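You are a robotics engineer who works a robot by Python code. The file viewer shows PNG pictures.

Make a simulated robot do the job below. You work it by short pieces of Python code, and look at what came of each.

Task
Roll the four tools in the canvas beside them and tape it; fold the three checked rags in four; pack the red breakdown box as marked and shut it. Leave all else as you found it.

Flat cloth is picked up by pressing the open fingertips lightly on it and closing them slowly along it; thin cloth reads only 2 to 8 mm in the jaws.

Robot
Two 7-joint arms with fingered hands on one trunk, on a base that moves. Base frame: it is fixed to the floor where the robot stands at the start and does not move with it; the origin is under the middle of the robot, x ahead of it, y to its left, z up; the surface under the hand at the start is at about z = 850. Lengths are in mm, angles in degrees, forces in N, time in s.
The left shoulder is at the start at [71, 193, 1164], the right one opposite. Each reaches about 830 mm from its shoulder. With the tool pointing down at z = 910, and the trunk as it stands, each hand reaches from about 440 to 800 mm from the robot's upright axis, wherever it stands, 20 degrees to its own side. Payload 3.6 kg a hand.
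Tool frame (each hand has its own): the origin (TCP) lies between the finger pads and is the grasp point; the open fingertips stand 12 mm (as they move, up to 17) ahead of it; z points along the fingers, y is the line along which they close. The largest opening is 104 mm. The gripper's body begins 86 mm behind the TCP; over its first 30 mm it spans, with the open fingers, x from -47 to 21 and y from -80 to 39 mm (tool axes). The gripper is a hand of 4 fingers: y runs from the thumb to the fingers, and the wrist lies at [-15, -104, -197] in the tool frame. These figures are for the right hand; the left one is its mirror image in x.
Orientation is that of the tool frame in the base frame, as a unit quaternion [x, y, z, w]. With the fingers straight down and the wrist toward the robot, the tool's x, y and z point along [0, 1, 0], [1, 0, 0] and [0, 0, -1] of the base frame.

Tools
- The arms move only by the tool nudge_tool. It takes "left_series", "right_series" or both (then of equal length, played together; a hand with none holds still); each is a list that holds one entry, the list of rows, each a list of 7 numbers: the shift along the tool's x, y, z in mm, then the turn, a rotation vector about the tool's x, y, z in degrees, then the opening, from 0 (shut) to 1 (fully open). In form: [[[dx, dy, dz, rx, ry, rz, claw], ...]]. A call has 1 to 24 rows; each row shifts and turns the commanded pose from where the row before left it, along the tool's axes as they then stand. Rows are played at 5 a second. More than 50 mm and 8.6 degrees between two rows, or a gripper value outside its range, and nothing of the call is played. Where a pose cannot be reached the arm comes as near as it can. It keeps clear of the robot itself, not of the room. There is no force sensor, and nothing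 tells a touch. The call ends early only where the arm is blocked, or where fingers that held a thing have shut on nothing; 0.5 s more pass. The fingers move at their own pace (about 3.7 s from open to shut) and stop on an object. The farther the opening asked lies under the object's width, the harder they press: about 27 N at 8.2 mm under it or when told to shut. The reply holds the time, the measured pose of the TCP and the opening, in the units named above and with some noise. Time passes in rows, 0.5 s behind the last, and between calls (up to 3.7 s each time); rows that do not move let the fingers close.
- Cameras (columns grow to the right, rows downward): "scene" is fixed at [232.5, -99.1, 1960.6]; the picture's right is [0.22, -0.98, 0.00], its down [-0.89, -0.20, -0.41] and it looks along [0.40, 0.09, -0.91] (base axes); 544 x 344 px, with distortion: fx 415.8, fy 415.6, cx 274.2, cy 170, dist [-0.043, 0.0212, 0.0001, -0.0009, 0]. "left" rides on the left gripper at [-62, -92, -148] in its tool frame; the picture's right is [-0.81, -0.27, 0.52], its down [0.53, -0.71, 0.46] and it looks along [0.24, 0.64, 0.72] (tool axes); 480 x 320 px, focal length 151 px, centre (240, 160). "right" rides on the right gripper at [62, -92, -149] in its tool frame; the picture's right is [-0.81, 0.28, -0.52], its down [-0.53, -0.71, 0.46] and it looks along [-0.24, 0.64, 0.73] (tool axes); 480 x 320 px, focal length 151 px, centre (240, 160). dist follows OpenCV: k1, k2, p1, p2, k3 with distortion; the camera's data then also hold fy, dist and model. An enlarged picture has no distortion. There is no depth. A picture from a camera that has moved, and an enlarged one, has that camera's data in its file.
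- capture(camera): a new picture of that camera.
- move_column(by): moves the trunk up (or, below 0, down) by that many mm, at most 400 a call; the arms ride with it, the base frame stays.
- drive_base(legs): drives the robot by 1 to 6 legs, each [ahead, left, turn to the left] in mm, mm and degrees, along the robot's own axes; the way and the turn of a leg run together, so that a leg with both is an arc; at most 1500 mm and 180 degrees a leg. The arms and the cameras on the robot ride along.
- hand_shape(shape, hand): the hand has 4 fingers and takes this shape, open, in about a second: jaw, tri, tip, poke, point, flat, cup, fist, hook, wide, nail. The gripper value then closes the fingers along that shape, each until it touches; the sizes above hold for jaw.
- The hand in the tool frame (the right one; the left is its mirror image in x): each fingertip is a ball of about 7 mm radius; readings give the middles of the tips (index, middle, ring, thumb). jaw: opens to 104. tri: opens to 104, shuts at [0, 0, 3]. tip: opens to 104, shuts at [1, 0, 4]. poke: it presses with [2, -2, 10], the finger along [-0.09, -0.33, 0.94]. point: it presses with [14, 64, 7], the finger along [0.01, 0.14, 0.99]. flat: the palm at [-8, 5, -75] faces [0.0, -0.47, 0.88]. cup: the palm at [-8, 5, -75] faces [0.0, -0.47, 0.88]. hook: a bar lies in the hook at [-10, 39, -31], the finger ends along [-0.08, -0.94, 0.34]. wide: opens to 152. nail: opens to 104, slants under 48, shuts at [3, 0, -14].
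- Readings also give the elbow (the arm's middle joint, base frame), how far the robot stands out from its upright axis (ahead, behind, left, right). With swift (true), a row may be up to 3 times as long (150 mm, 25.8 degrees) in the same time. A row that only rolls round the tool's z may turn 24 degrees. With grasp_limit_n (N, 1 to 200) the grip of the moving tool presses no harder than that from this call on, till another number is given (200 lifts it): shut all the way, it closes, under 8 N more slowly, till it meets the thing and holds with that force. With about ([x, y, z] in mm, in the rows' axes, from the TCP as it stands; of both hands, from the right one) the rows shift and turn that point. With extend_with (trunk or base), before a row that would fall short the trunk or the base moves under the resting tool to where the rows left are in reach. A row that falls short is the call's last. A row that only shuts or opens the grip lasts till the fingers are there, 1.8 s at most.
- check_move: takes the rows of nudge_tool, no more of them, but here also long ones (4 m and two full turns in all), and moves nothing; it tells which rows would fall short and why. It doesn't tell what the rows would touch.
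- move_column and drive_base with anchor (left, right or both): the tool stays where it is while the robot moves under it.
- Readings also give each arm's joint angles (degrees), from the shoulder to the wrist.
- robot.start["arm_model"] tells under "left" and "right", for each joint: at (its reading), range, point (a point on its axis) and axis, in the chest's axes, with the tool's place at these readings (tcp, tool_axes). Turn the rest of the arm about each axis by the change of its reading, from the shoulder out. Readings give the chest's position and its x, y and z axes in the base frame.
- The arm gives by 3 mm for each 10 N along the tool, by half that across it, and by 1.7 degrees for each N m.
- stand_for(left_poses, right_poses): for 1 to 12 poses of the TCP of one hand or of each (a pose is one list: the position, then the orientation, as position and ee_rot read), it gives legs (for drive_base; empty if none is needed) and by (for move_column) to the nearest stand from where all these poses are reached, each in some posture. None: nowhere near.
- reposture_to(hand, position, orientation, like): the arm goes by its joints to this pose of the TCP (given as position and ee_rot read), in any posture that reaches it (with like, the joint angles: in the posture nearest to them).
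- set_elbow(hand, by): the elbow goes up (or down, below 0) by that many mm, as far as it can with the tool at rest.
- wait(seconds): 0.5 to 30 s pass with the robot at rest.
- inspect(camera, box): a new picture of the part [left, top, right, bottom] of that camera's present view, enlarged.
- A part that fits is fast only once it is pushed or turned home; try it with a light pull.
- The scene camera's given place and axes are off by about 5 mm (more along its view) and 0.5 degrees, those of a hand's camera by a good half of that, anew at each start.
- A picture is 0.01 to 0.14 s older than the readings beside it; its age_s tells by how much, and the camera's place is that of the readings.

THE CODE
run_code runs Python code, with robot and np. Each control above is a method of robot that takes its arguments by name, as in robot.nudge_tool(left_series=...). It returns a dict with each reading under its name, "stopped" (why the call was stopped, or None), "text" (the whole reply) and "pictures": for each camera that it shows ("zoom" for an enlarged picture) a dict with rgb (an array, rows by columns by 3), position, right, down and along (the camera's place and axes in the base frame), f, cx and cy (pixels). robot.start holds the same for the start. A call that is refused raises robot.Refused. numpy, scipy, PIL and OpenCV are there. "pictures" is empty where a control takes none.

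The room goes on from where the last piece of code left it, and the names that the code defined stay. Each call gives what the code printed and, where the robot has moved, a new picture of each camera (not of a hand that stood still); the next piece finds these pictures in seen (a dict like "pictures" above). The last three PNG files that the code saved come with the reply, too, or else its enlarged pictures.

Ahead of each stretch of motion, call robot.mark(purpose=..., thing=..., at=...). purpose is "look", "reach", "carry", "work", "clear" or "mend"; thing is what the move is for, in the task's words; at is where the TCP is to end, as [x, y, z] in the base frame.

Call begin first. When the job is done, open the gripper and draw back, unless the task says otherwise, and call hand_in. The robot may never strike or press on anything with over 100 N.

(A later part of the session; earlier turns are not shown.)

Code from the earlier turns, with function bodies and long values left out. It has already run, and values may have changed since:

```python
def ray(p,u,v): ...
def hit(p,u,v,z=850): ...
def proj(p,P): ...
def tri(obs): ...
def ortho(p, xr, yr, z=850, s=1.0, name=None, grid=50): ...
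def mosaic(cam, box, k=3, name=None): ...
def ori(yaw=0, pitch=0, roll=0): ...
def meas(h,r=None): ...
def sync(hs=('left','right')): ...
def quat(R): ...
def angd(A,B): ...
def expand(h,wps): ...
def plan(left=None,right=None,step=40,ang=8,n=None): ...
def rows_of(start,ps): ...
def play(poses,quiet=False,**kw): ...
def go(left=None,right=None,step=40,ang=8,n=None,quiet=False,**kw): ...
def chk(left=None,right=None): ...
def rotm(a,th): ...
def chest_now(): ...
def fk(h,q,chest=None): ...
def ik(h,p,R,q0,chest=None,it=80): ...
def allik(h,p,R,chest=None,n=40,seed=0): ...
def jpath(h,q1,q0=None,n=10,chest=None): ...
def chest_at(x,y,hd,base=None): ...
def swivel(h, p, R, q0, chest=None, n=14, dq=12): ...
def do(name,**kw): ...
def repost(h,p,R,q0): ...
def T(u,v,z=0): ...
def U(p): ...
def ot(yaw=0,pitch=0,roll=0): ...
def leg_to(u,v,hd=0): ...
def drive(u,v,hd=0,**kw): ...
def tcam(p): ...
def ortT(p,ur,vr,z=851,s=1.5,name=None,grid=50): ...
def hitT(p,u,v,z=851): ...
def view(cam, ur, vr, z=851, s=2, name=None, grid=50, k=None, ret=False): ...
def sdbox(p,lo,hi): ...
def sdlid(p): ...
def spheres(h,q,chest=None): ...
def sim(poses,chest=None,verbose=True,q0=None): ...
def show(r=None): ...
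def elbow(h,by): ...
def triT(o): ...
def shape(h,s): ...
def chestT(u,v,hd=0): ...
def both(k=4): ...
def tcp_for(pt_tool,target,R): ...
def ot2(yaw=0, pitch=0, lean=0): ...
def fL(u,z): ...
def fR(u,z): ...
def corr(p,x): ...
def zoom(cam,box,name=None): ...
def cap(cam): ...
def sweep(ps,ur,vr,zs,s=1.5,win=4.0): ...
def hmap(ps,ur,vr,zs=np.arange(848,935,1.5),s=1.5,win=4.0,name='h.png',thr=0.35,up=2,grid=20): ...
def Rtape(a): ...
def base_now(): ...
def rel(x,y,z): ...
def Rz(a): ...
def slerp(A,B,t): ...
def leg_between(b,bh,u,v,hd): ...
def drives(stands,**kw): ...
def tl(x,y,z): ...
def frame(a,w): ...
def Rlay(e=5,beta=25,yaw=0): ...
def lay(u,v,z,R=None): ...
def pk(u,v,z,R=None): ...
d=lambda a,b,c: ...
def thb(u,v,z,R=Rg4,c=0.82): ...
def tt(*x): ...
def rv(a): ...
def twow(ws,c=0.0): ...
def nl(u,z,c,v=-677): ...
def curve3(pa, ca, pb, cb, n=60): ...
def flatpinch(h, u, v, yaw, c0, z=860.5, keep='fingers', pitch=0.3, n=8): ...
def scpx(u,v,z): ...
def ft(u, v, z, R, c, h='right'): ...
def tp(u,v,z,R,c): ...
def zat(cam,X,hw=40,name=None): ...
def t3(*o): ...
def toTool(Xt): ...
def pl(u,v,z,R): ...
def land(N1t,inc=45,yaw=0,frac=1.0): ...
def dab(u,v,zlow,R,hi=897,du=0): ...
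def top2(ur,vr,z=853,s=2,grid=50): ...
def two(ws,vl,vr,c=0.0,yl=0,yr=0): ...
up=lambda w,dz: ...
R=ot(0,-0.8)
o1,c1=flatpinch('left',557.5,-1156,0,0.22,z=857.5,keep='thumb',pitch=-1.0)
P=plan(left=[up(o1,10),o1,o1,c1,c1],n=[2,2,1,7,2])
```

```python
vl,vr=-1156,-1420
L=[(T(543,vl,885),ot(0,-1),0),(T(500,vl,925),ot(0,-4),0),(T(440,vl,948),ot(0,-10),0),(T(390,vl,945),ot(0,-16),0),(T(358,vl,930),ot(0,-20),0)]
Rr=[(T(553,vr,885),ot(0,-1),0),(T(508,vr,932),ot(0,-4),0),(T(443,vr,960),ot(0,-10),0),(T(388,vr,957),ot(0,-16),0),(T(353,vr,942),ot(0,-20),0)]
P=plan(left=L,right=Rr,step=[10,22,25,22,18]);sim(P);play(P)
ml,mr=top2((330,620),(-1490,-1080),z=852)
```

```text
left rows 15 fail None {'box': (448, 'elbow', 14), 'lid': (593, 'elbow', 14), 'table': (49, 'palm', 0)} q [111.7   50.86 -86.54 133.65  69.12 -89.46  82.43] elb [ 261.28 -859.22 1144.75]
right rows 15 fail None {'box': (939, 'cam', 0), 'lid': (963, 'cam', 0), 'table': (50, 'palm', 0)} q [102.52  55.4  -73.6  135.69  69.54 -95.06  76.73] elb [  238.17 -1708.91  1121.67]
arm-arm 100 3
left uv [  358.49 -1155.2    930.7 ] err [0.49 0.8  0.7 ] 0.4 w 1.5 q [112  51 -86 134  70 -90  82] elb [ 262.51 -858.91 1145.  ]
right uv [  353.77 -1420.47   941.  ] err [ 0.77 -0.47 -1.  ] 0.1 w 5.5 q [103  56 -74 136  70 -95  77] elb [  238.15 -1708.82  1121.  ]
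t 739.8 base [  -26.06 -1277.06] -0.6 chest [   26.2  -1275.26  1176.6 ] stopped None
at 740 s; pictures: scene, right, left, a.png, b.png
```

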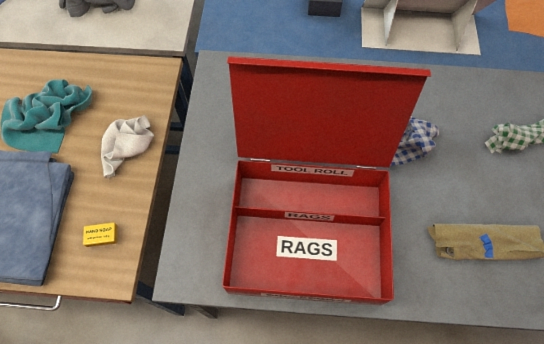

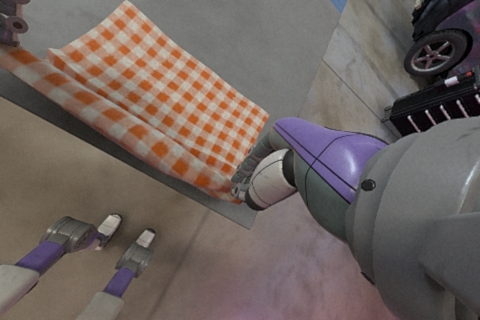

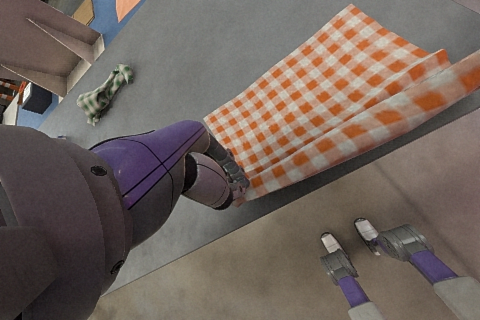

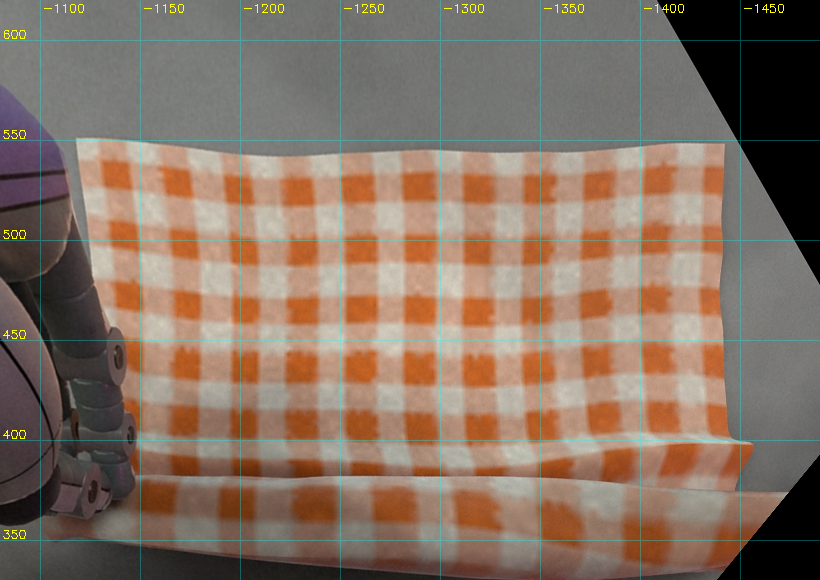

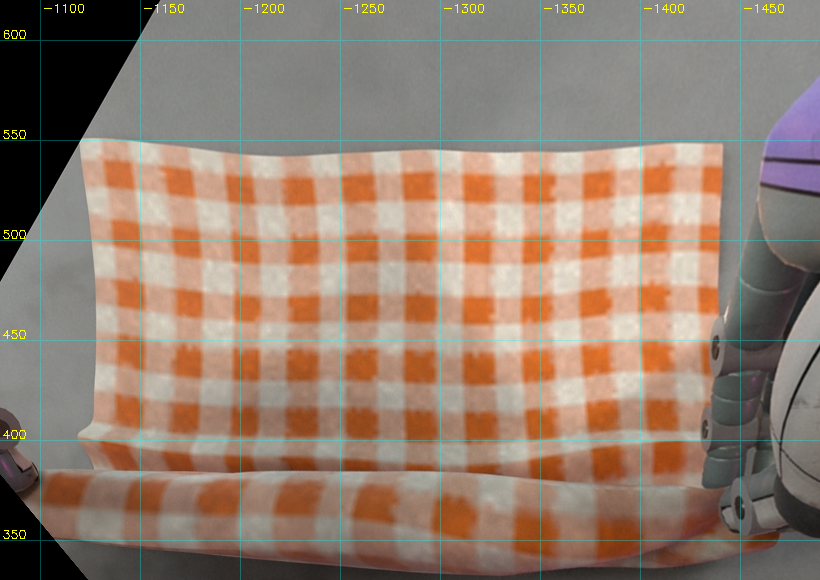

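```python
robot.mark(purpose='work',thing='orange checked rag',at=T(516,-1150,866).tolist())
L=[(T(400,-1155,915),ot(0,-14),0),(T(455,-1152,896),ot(0,-6),0),(T(505,-1149,884),ot(0,0),0)]
Rr=[(T(402,-1419,922),ot(0,-14),0),(T(462,-1417,898),ot(0,-6),0),(T(516,-1415,882),ot(0,0),0)]
P=plan(left=L,right=Rr,step=16);sim(P);play(P)
ml,mr=top2((330,620),(-1490,-1080),z=854)
```

```text
left rows 13 fail None {'box': (447, 'elbow', 0), 'lid': (591, 'elbow', 4), 'table': (66, 'palm', 12)} q [105.71  46.59 -91.25 115.43  41.67 -73.33  76.71] elb [ 273.62 -876.03 1115.43]
right rows 13 fail None {'box': (935, 'cam', 12), 'lid': (969, 'cam', 12), 'table': (64, 'palm', 12)} q [ 96.52  47.36 -79.77 113.15  40.12 -75.18  68.92] elb [  261.86 -1677.86  1086.02]
arm-arm 100 3
left uv [  505.84 -1148.55   885.4 ] err [0.84 0.45 1.4 ] 0.2 w 1.5 q [106  46 -92 115  42 -73  77] elb [ 274.95 -876.98 1118.  ]
right uv [  516.52 -1414.95   881.7 ] err [ 0.52  0.05 -0.3 ] 0.2 w 2.1 q [ 96  47 -80 113  40 -75  69] elb [  262.02 -1678.05  1086.  ]
t 742.9 base [  -26.06 -1277.06] -0.6 chest [   25.97 -1275.42  1176.9 ] stopped None
at 743 s; pictures: scene, right, left, a.png, b.png
```

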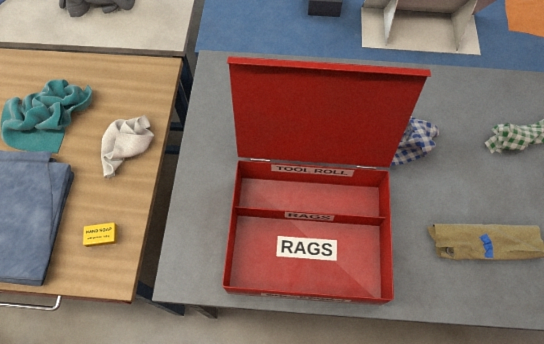

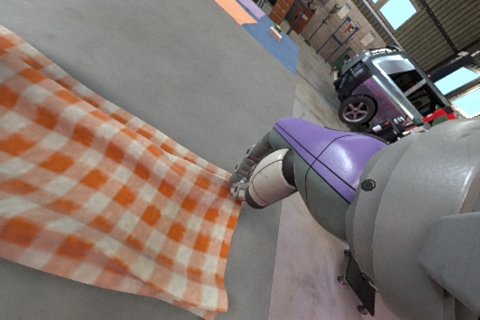

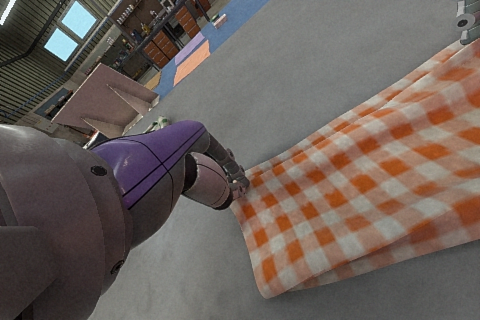

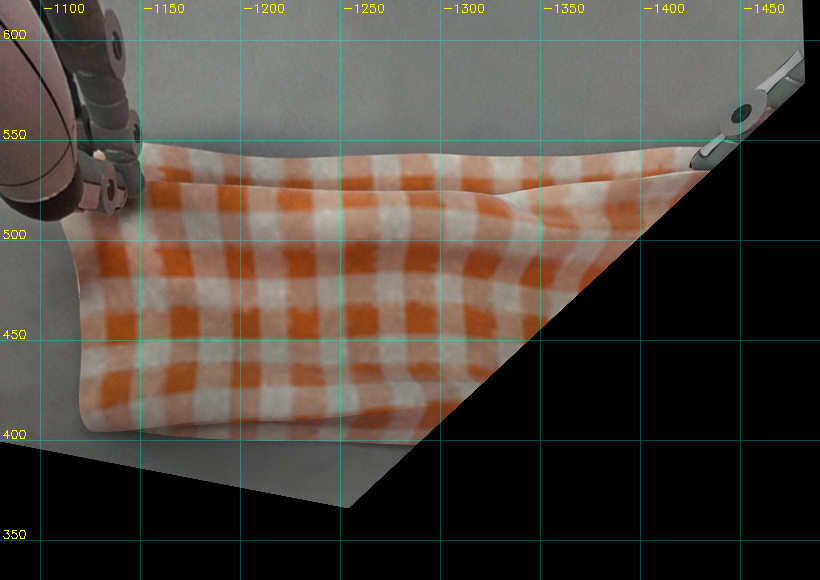

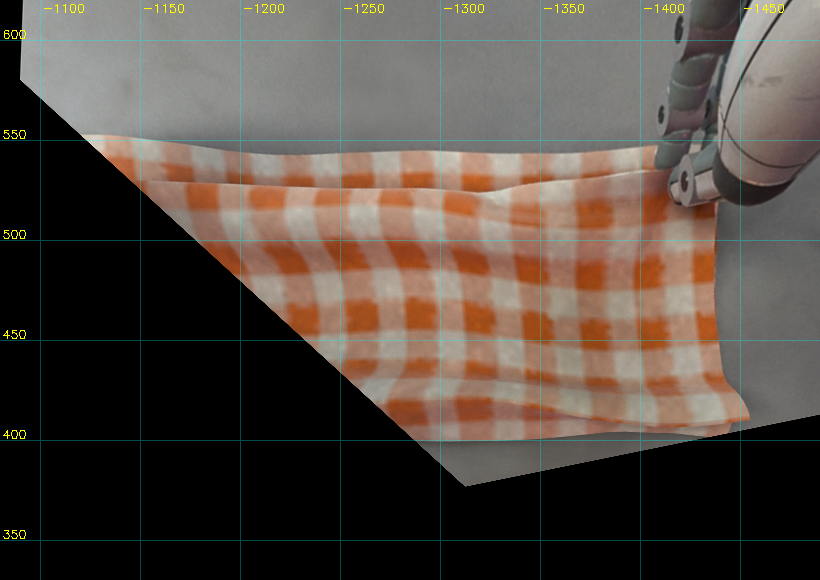

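```python
R=ot(0,0)
L=[(T(520,-1151,888),R,0),(T(516,-1151,877),R,0),(T(509,-1151,868),R,0)]
Rr=[(T(531,-1417,886),R,0),(T(527,-1417,877),R,0),(T(521,-1417,869),R,0)]
P=plan(left=L,right=Rr,step=8);play(P,True)
robot.mark(purpose='clear',thing='orange checked rag',at=T(500,-1151,930).tolist())
L=[(T(513,-1151,869),R,0.16),(T(513,-1151,869),R,0.16),(T(513,-1151,895),R,0.25),(T(490,-1165,935),ot(-10,0),0.35)]
Rr=[(T(525,-1417,870),R,0.16),(T(525,-1417,870),R,0.16),(T(525,-1417,896),R,0.25),(T(515,-1460,935),ot(10,0),0.35)]
P=plan(left=L,right=Rr,step=25,n=[2,2,2,3]);play(P)
ml,mr=top2((350,620),(-1490,-1080),z=855)
```

```text
left uv [  490.36 -1164.62   936.2 ] err [0.36 0.38 1.2 ] 0.3 w 35.3 q [111  48 -89 120  50 -72  67] elb [ 270.32 -868.18 1141.  ]
right uv [  515.81 -1460.45   935.1 ] err [ 0.81 -0.45  0.1 ] 0.5 w 35.5 q [101  57 -76 115  54 -68  50] elb [  228.94 -1715.52  1119.  ]
t 746.7 base [  -26.16 -1277.05] -0.6 chest [   25.77 -1275.39  1177.4 ] stopped None
at 747 s; pictures: scene, right, left, a.png, b.png
```

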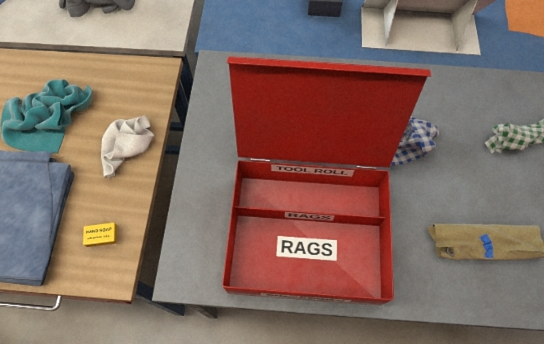

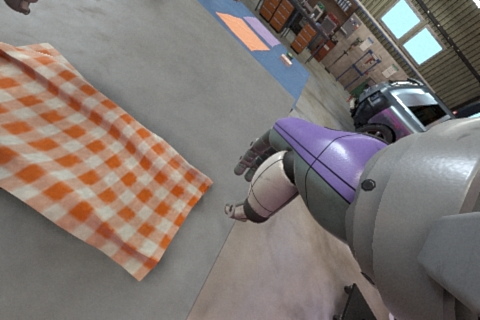

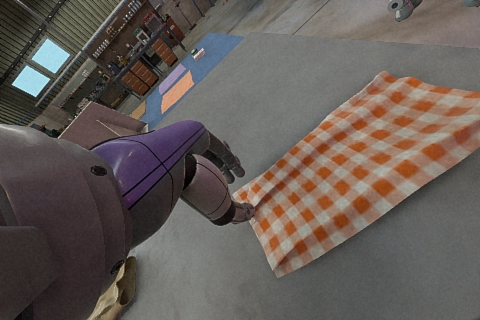

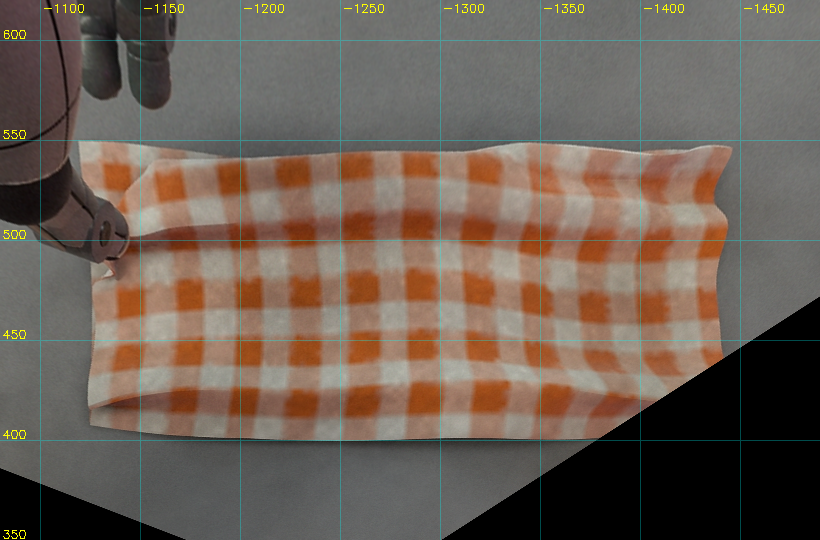

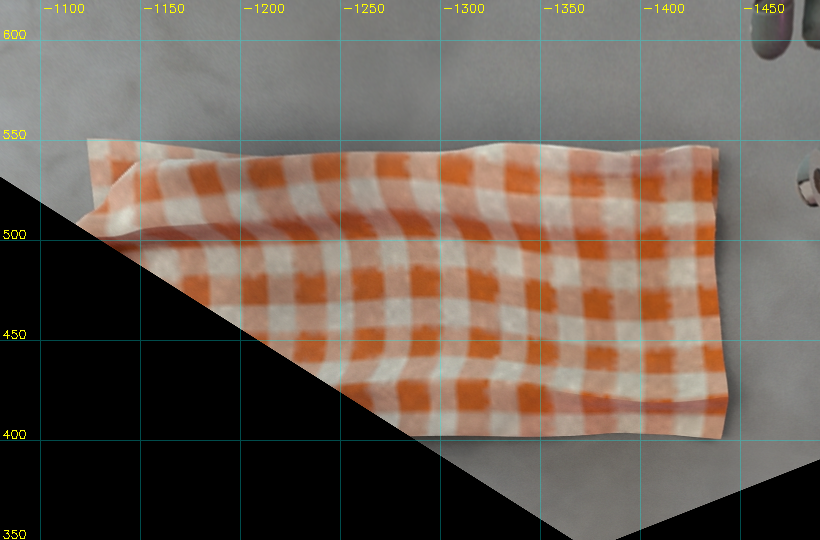

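```python
robot.mark(purpose='reach',thing='orange checked rag',at=T(470,-1283.5,858).tolist())
o1,c1=flatpinch('left',470,-1284,-90,0.44,z=858.0,keep='mid',pitch=-0.6)
P=plan(left=[(T(472,-1262,915),ot(-76,0),0.44),up(o1,14),o1,o1],right=[(T(535,-1540,930),ot(35,0),0.35)],step=[30,20,7,7],ang=8.4,n=[1,1,2,1]);sim(P);play(P)
ml,mr=top2((380,580),(-1400,-1170),z=853,s=3,grid=20)
```

```text
left rows 14 fail None {'box': (453, 'elbow', 0), 'lid': (593, 'elbow', 1), 'table': (40, 'palm', 13)} q [104.28  30.62 -90.46  89.94  99.99 -52.05 -38.75] elb [ 318.36 -948.96 1099.84]
right rows 14 fail None {'box': (1017, 'cam', 0), 'lid': (1049, 'cam', 0), 'table': (115, 'palm', 2)} q [100.93  64.72 -74.74  97.23  85.36 -53.61  -4.34] elb [  197.39 -1738.06  1128.28]
arm-arm 186 0
left uv [  470.86 -1284.86   862.6 ] err [ 0.86 -0.86  4.6 ] 0.5 w 45.1 q [104  31 -89  90 100 -53 -39] elb [ 317.79 -948.18 1096.  ]
right uv [  535.18 -1540.35   929.8 ] err [ 0.18 -0.35 -0.2 ] 0.3 w 35.5 q [102  65 -76  97  85 -53  -4] elb [  197.17 -1739.04  1129.  ]
t 749.9 base [  -26.06 -1277.06] -0.6 chest [   25.48 -1275.35  1176.9 ] stopped None
at 750 s; pictures: scene, right, left, a.png, b.png
```

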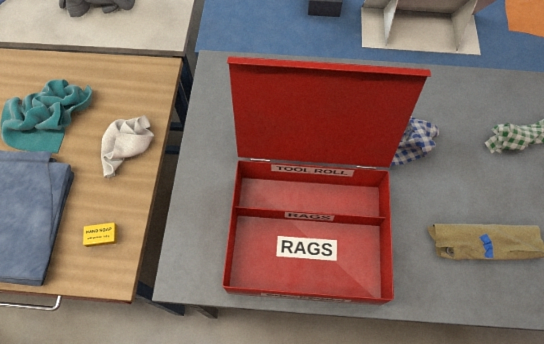

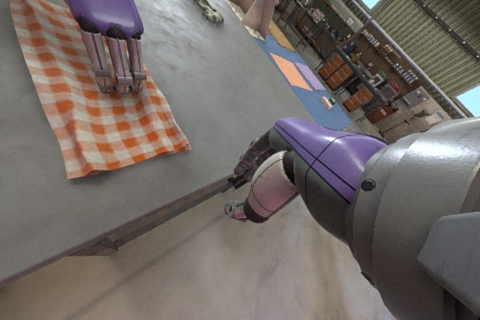

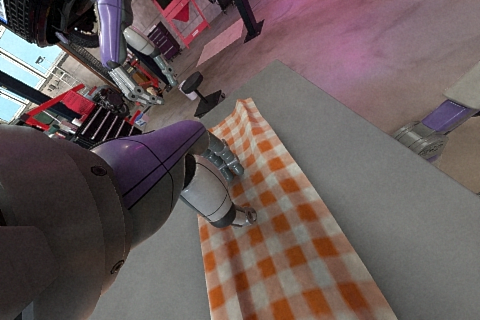

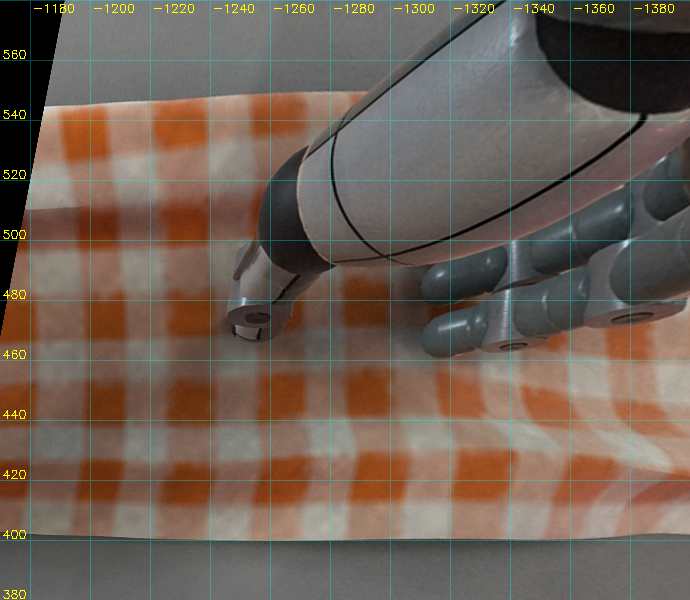

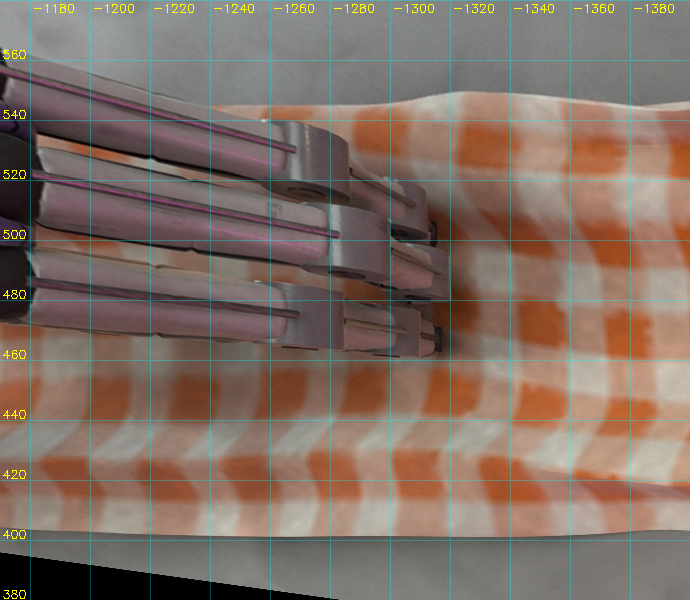

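```python
mid=(o1[0],o1[1],0.2)
P=plan(left=[mid],n=[6]);play(P,grasp_limit_n=18)
z1=zat('left',T(455,-1284,860),55,'z1.png');z2=zat('right',T(470,-1300,860),55,'z2.png')
```

```text
left uv [  471.19 -1284.7    861.5 ] err [ 1.19 -0.7   3.5 ] 0.3 w 17.8 q [104  31 -89  90  99 -53 -38] elb [ 317.64 -949.17 1096.  ]
right uv [  535.56 -1540.51   930.1 ] err [ 0.56 -0.51  0.1 ] 0.4 w 35.5 q [102  65 -76  97  85 -53  -4] elb [  197.17 -1739.04  1129.  ]
t 752.0 base [  -26.06 -1277.06] -0.6 chest [   25.67 -1275.38  1176.9 ] stopped None
at 752 s; pictures: scene, left, z1.png, z2.png
```

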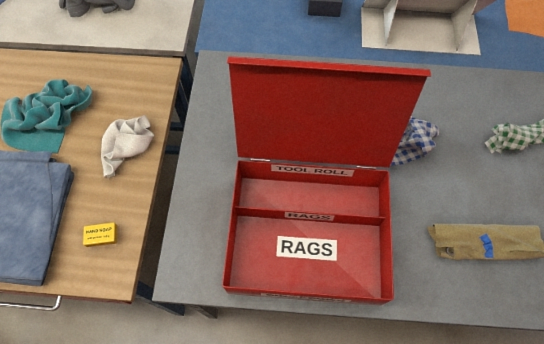

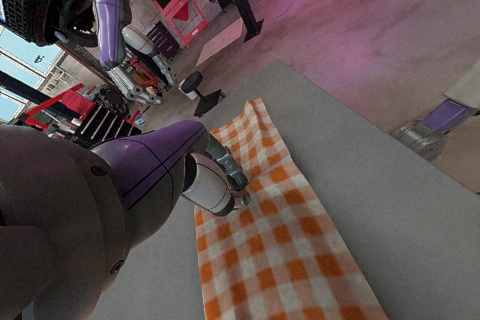

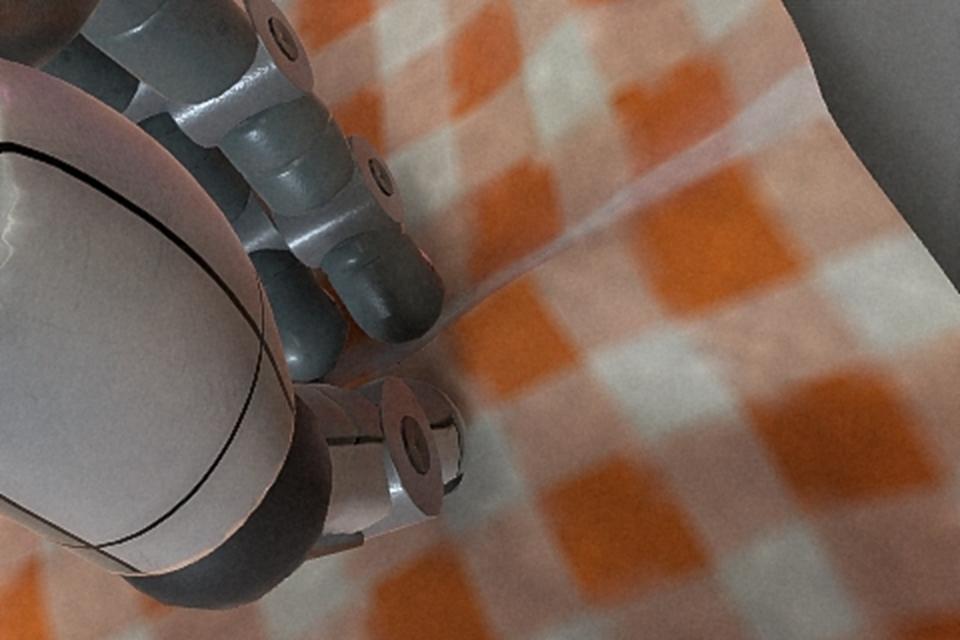

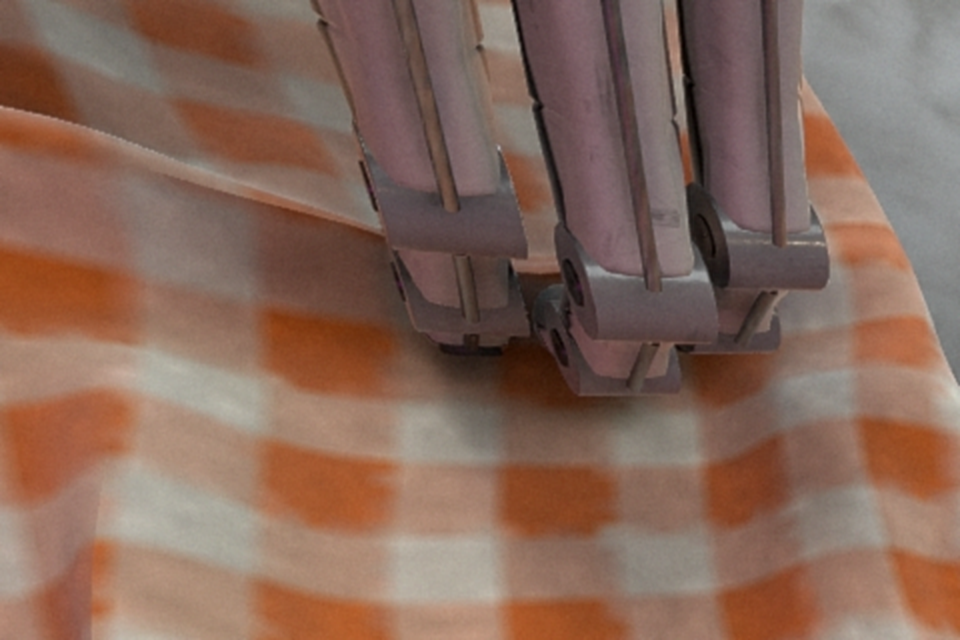

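```python
def tipfix(h,uf,vf,yaw,pitch,c,z,which='fingers'):
    a=np.radians(yaw);e=np.array([np.cos(a),np.sin(a)]);k=-1 if which=='fingers' else 1
    q=np.array([uf,vf])+k*e*(7.5+52*c)
    return (T(q[0],q[1],z),ot(yaw,pitch),c)
vf=-1284-7.5-52*0.2
W_=[tipfix('left',470,vf,-90,-4,0.2,860.5),tipfix('left',470,vf,-90,-4,0.40,861),tipfix('left',470,vf,-90,-4,0.40,861),tipfix('left',470,vf,-90,0.8,0.40,858),tipfix('left',470,vf,-90,0.8,0.40,858),tipfix('left',470,vf,-90,1.2,0.17,858)]
P=plan(left=W_,n=[1,4,1,2,1,6]);play(P,grasp_limit_n=18)
z1=zat('left',T(455,-1284,860),55,'z1.png');z2=zat('right',T(470,-1300,860),55,'z2.png')
```

```text
left uv [  471.41 -1285.24   861.2 ] err [1.41 0.32 3.2 ] 0.3 w 17.4 q [103  31 -89  90 101 -52 -40] elb [ 316.95 -947.04 1096.  ]
right uv [  535.48 -1540.39   930.1 ] err [ 0.48 -0.39  0.1 ] 0.4 w 35.5 q [102  65 -76  97  85 -53  -4] elb [  197.17 -1739.04  1130.  ]
t 756.0 base [  -26.06 -1277.06] -0.6 chest [   25.58 -1275.36  1177.  ] stopped None
at 757 s; pictures: scene, z1.png, z2.png
```

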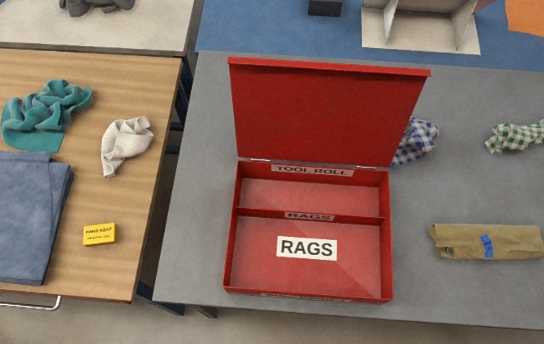

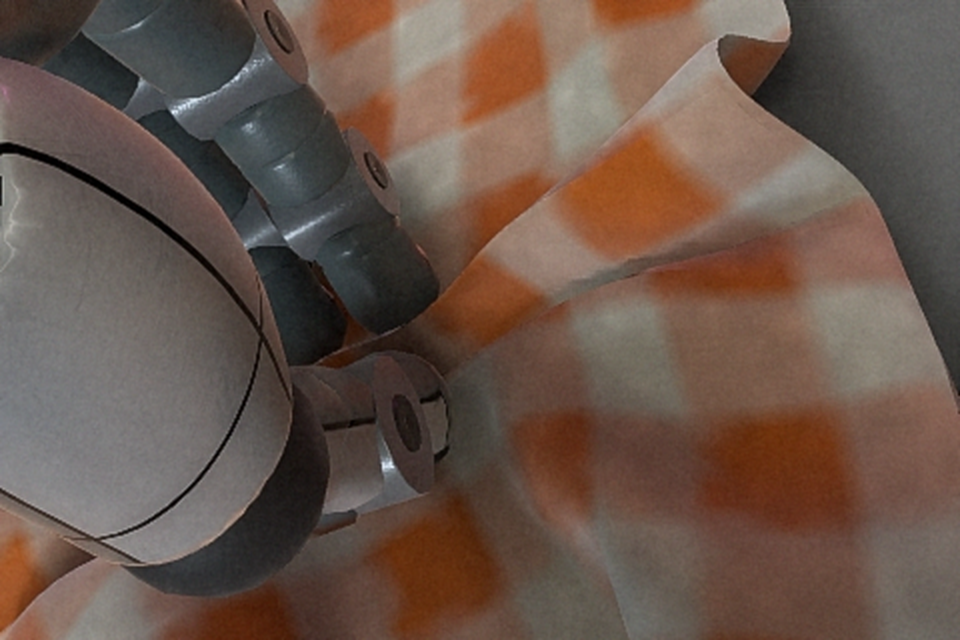

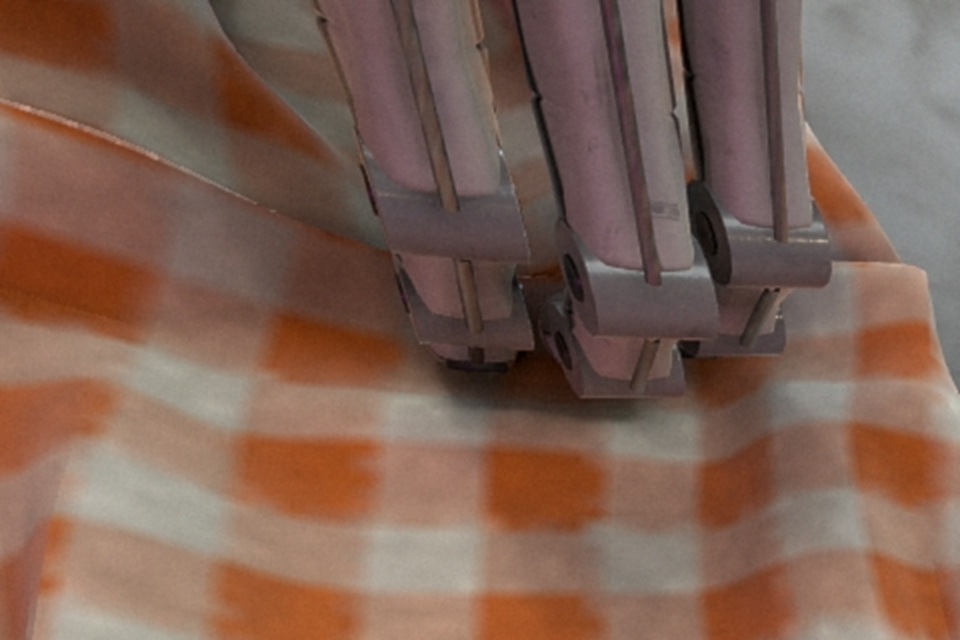

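```python
W_=[tipfix('left',470,vf,-90,0.0,0.0,858.5),tipfix('left',470,vf,-90,0.0,0.0,858.5)]
P=plan(left=W_,n=[4,2]);play(P,grasp_limit_n=18)
robot.mark(purpose='work',thing='orange checked rag',at=T(470,-1293,930).tolist())
P=plan(left=[(T(470,-1293,880),ot(-90,0),0),(T(470,-1293,930),ot(-90,0),0)],step=[7,14]);play(P)
z1=zat('left',T(430,-1290,900),110,'z1.png');z2=zat('right',T(470,-1300,890),80,'z2.png')
```

```text
left uv [  471.07 -1294.19   861.9 ] err [1.07 0.21 3.4 ] 0.4 w 8.6 q [104  30 -89  89 100 -52 -38] elb [ 320.84 -954.71 1097.  ]
right uv [  535.49 -1540.29   930.1 ] err [ 0.49 -0.29  0.1 ] 0.4 w 35.5 q [102  65 -76  97  85 -53  -4] elb [  197.17 -1739.04  1130.  ]
t 758.2 base [  -26.06 -1277.06] -0.6 chest [   25.59 -1275.27  1177.  ] stopped None
left uv [  470.74 -1292.32   931.4 ] err [0.74 0.68 1.4 ] 0.3 w 8.2 q [110  31 -86  93 103 -58 -34] elb [ 324.02 -947.1  1132.  ]
right uv [  535.68 -1540.42   929.9 ] err [ 0.68 -0.42 -0.1 ] 0.3 w 35.5 q [102  65 -76  97  85 -53  -4] elb [  197.32 -1738.05  1130.  ]
t 760.2 base [  -26.06 -1277.06] -0.6 chest [   25.87 -1275.41  1177.4 ] stopped None
at 761 s; pictures: scene, left, z1.png, z2.png
```

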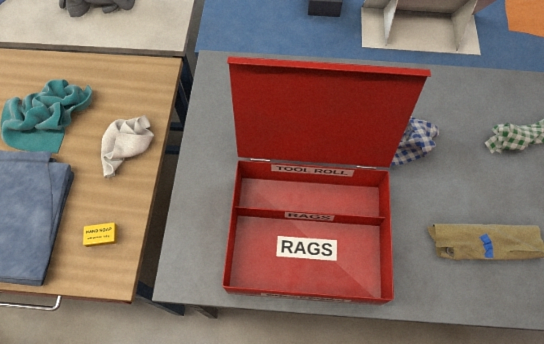

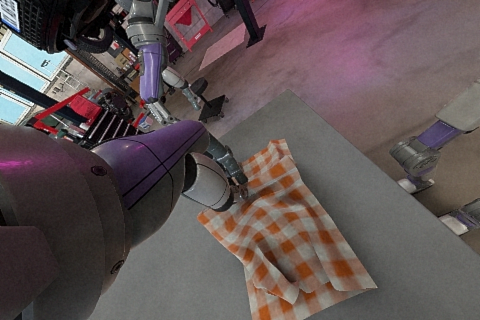

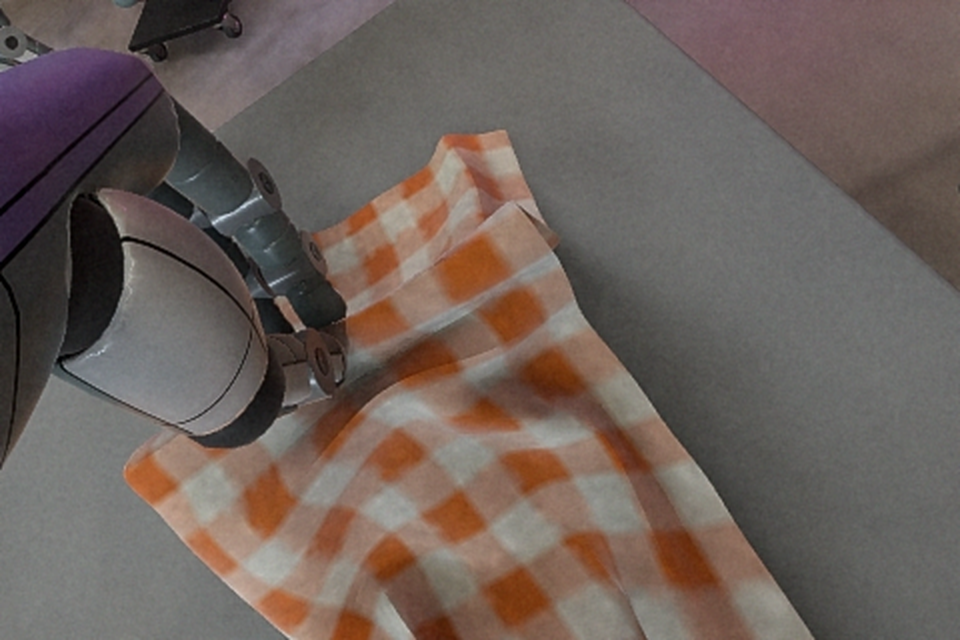

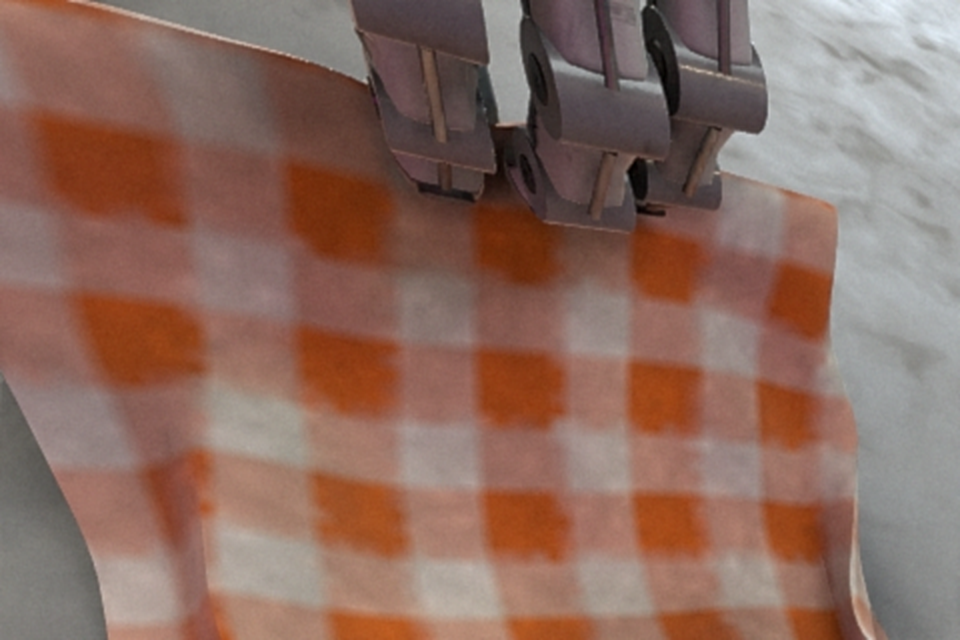

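```python
a=mosaic('left',[180,120,400,320],4,'z1.png');b=mosaic('right',[0,0,220,190],4,'z2.png')
```

```text
at 761 s; pictures: z1.png, z2.png
```

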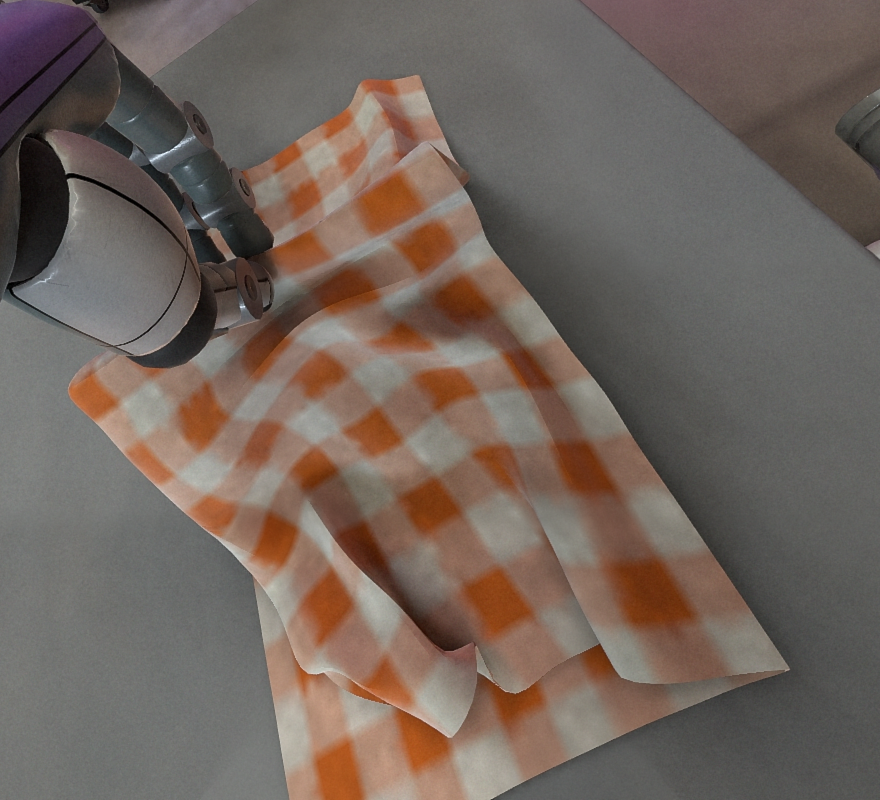

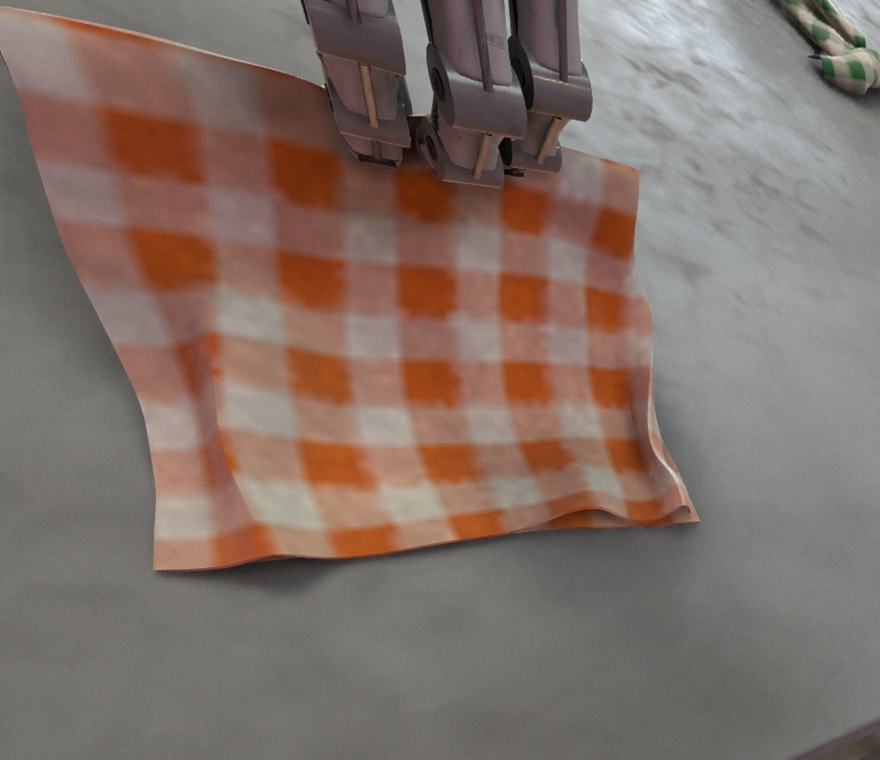

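```python
P=plan(left=[(T(490,-1300,1000),ot(-90,0),0),(T(500,-1320,1045),ot(-90,0),0)],step=20);sim(P);play(P)
a=mosaic('left',[180,100,400,320],4,'z1.png');b=mosaic('right',[0,0,220,190],4,'z2.png')
```

```text
left rows 7 fail None {'box': (525, 'elbow', 0), 'lid': (622, 'elbow', 0), 'table': (130, 'palm', 0)} q [121.35  22.62 -81.07  80.82 111.01 -68.93 -33.38] elb [ 341.83 -989.38 1189.16]
arm-arm 168 6
left uv [  500.51 -1320.19  1045.8 ] err [ 0.51 -0.19  0.8 ] 0.2 w 8.2 q [121  22 -80  81 111 -69 -33] elb [ 341.92 -989.25 1188.  ]
right uv [  535.76 -1540.54   929.8 ] err [ 0.76 -0.54 -0.2 ] 0.3 w 35.5 q [102  65 -76  97  85 -53  -4] elb [  197.17 -1739.04  1129.  ]
t 763.2 base [  -26.06 -1277.06] -0.6 chest [   26.04 -1275.64  1176.8 ] stopped None
at 766 s; pictures: scene, left, z1.png, z2.png
```

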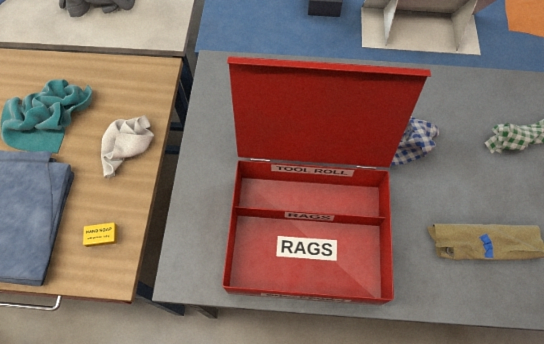

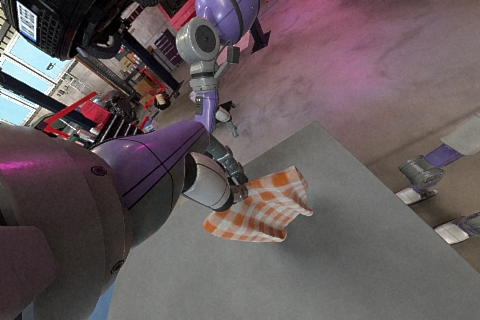

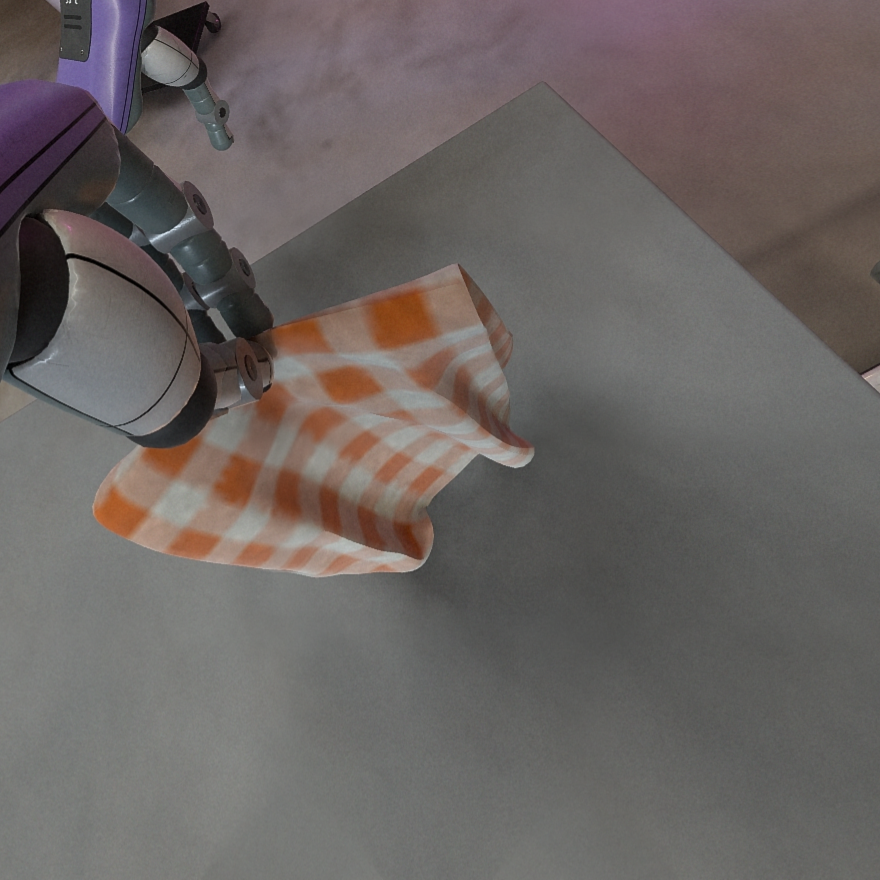

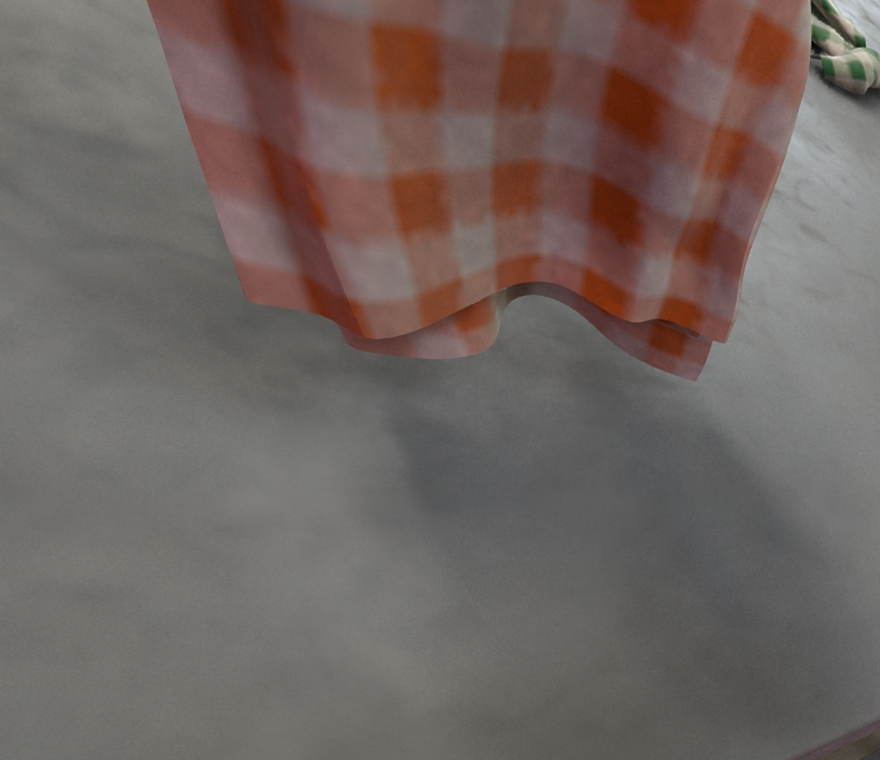

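```python
robot.mark(purpose='work',thing='orange checked rag',at=T(500,-1115,868).tolist())
R=ot(-90,0)
P=plan(left=[(T(500,-1315,1022),R,0),(T(500,-1280,997),R,0),(T(500,-1230,957),R,0),(T(500,-1180,908),R,0),(T(500,-1140,876),R,0),(T(500,-1115,868),R,0)],right=[(T(535,-1450,930),ot(35,0),0.35)],step=22);sim(P);play(P,True)
robot.mark(purpose='clear',thing='orange checked rag',at=T(500,-1105,930).tolist())
P=plan(left=[(T(500,-1112,869),R,0.38),(T(500,-1112,869),R,0.38),(T(500,-1108,930),R,0.38)],n=[3,3,3]);play(P)
ml,mr=top2((380,620),(-1330,-1060),z=858,s=3,grid=20)
z=zat('right',T(500,-1200,860),60,'c.png')
```

```text
left rows 19 fail None {'box': (445, 'elbow', 18), 'lid': (566, 'forearm', 18), 'table': (50, 'palm', 18)} q [100.86  48.05 -82.08  83.28 112.24 -64.42 -64.48] elb [ 264.37 -870.26 1102.73]
right rows 19 fail None {'box': (1019, 'palm', 4), 'lid': (1026, 'palm', 18), 'table': (112, 'palm', 2)} q [103.41  55.83 -77.76 103.04  73.77 -55.54  13.63] elb [  237.63 -1710.3   1122.48]
arm-arm 82 4
left uv [  500.09 -1107.64   931.1 ] err [0.09 0.36 1.1 ] 0.3 w 38.0 q [108  50 -81  86 115 -70 -60] elb [ 263.05 -862.03 1131.  ]
right uv [  535.64 -1451.01   929.4 ] err [ 0.64 -1.01 -0.6 ] 0.4 w 35.5 q [102  56 -76 103  73 -56  14] elb [  237.01 -1709.66  1119.  ]
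t 772.5 base [  -26.06 -1277.06] -0.6 chest [   25.99 -1275.33  1177.  ] stopped None
at 772 s; pictures: scene, right, left, a.png, b.png, c.png
```

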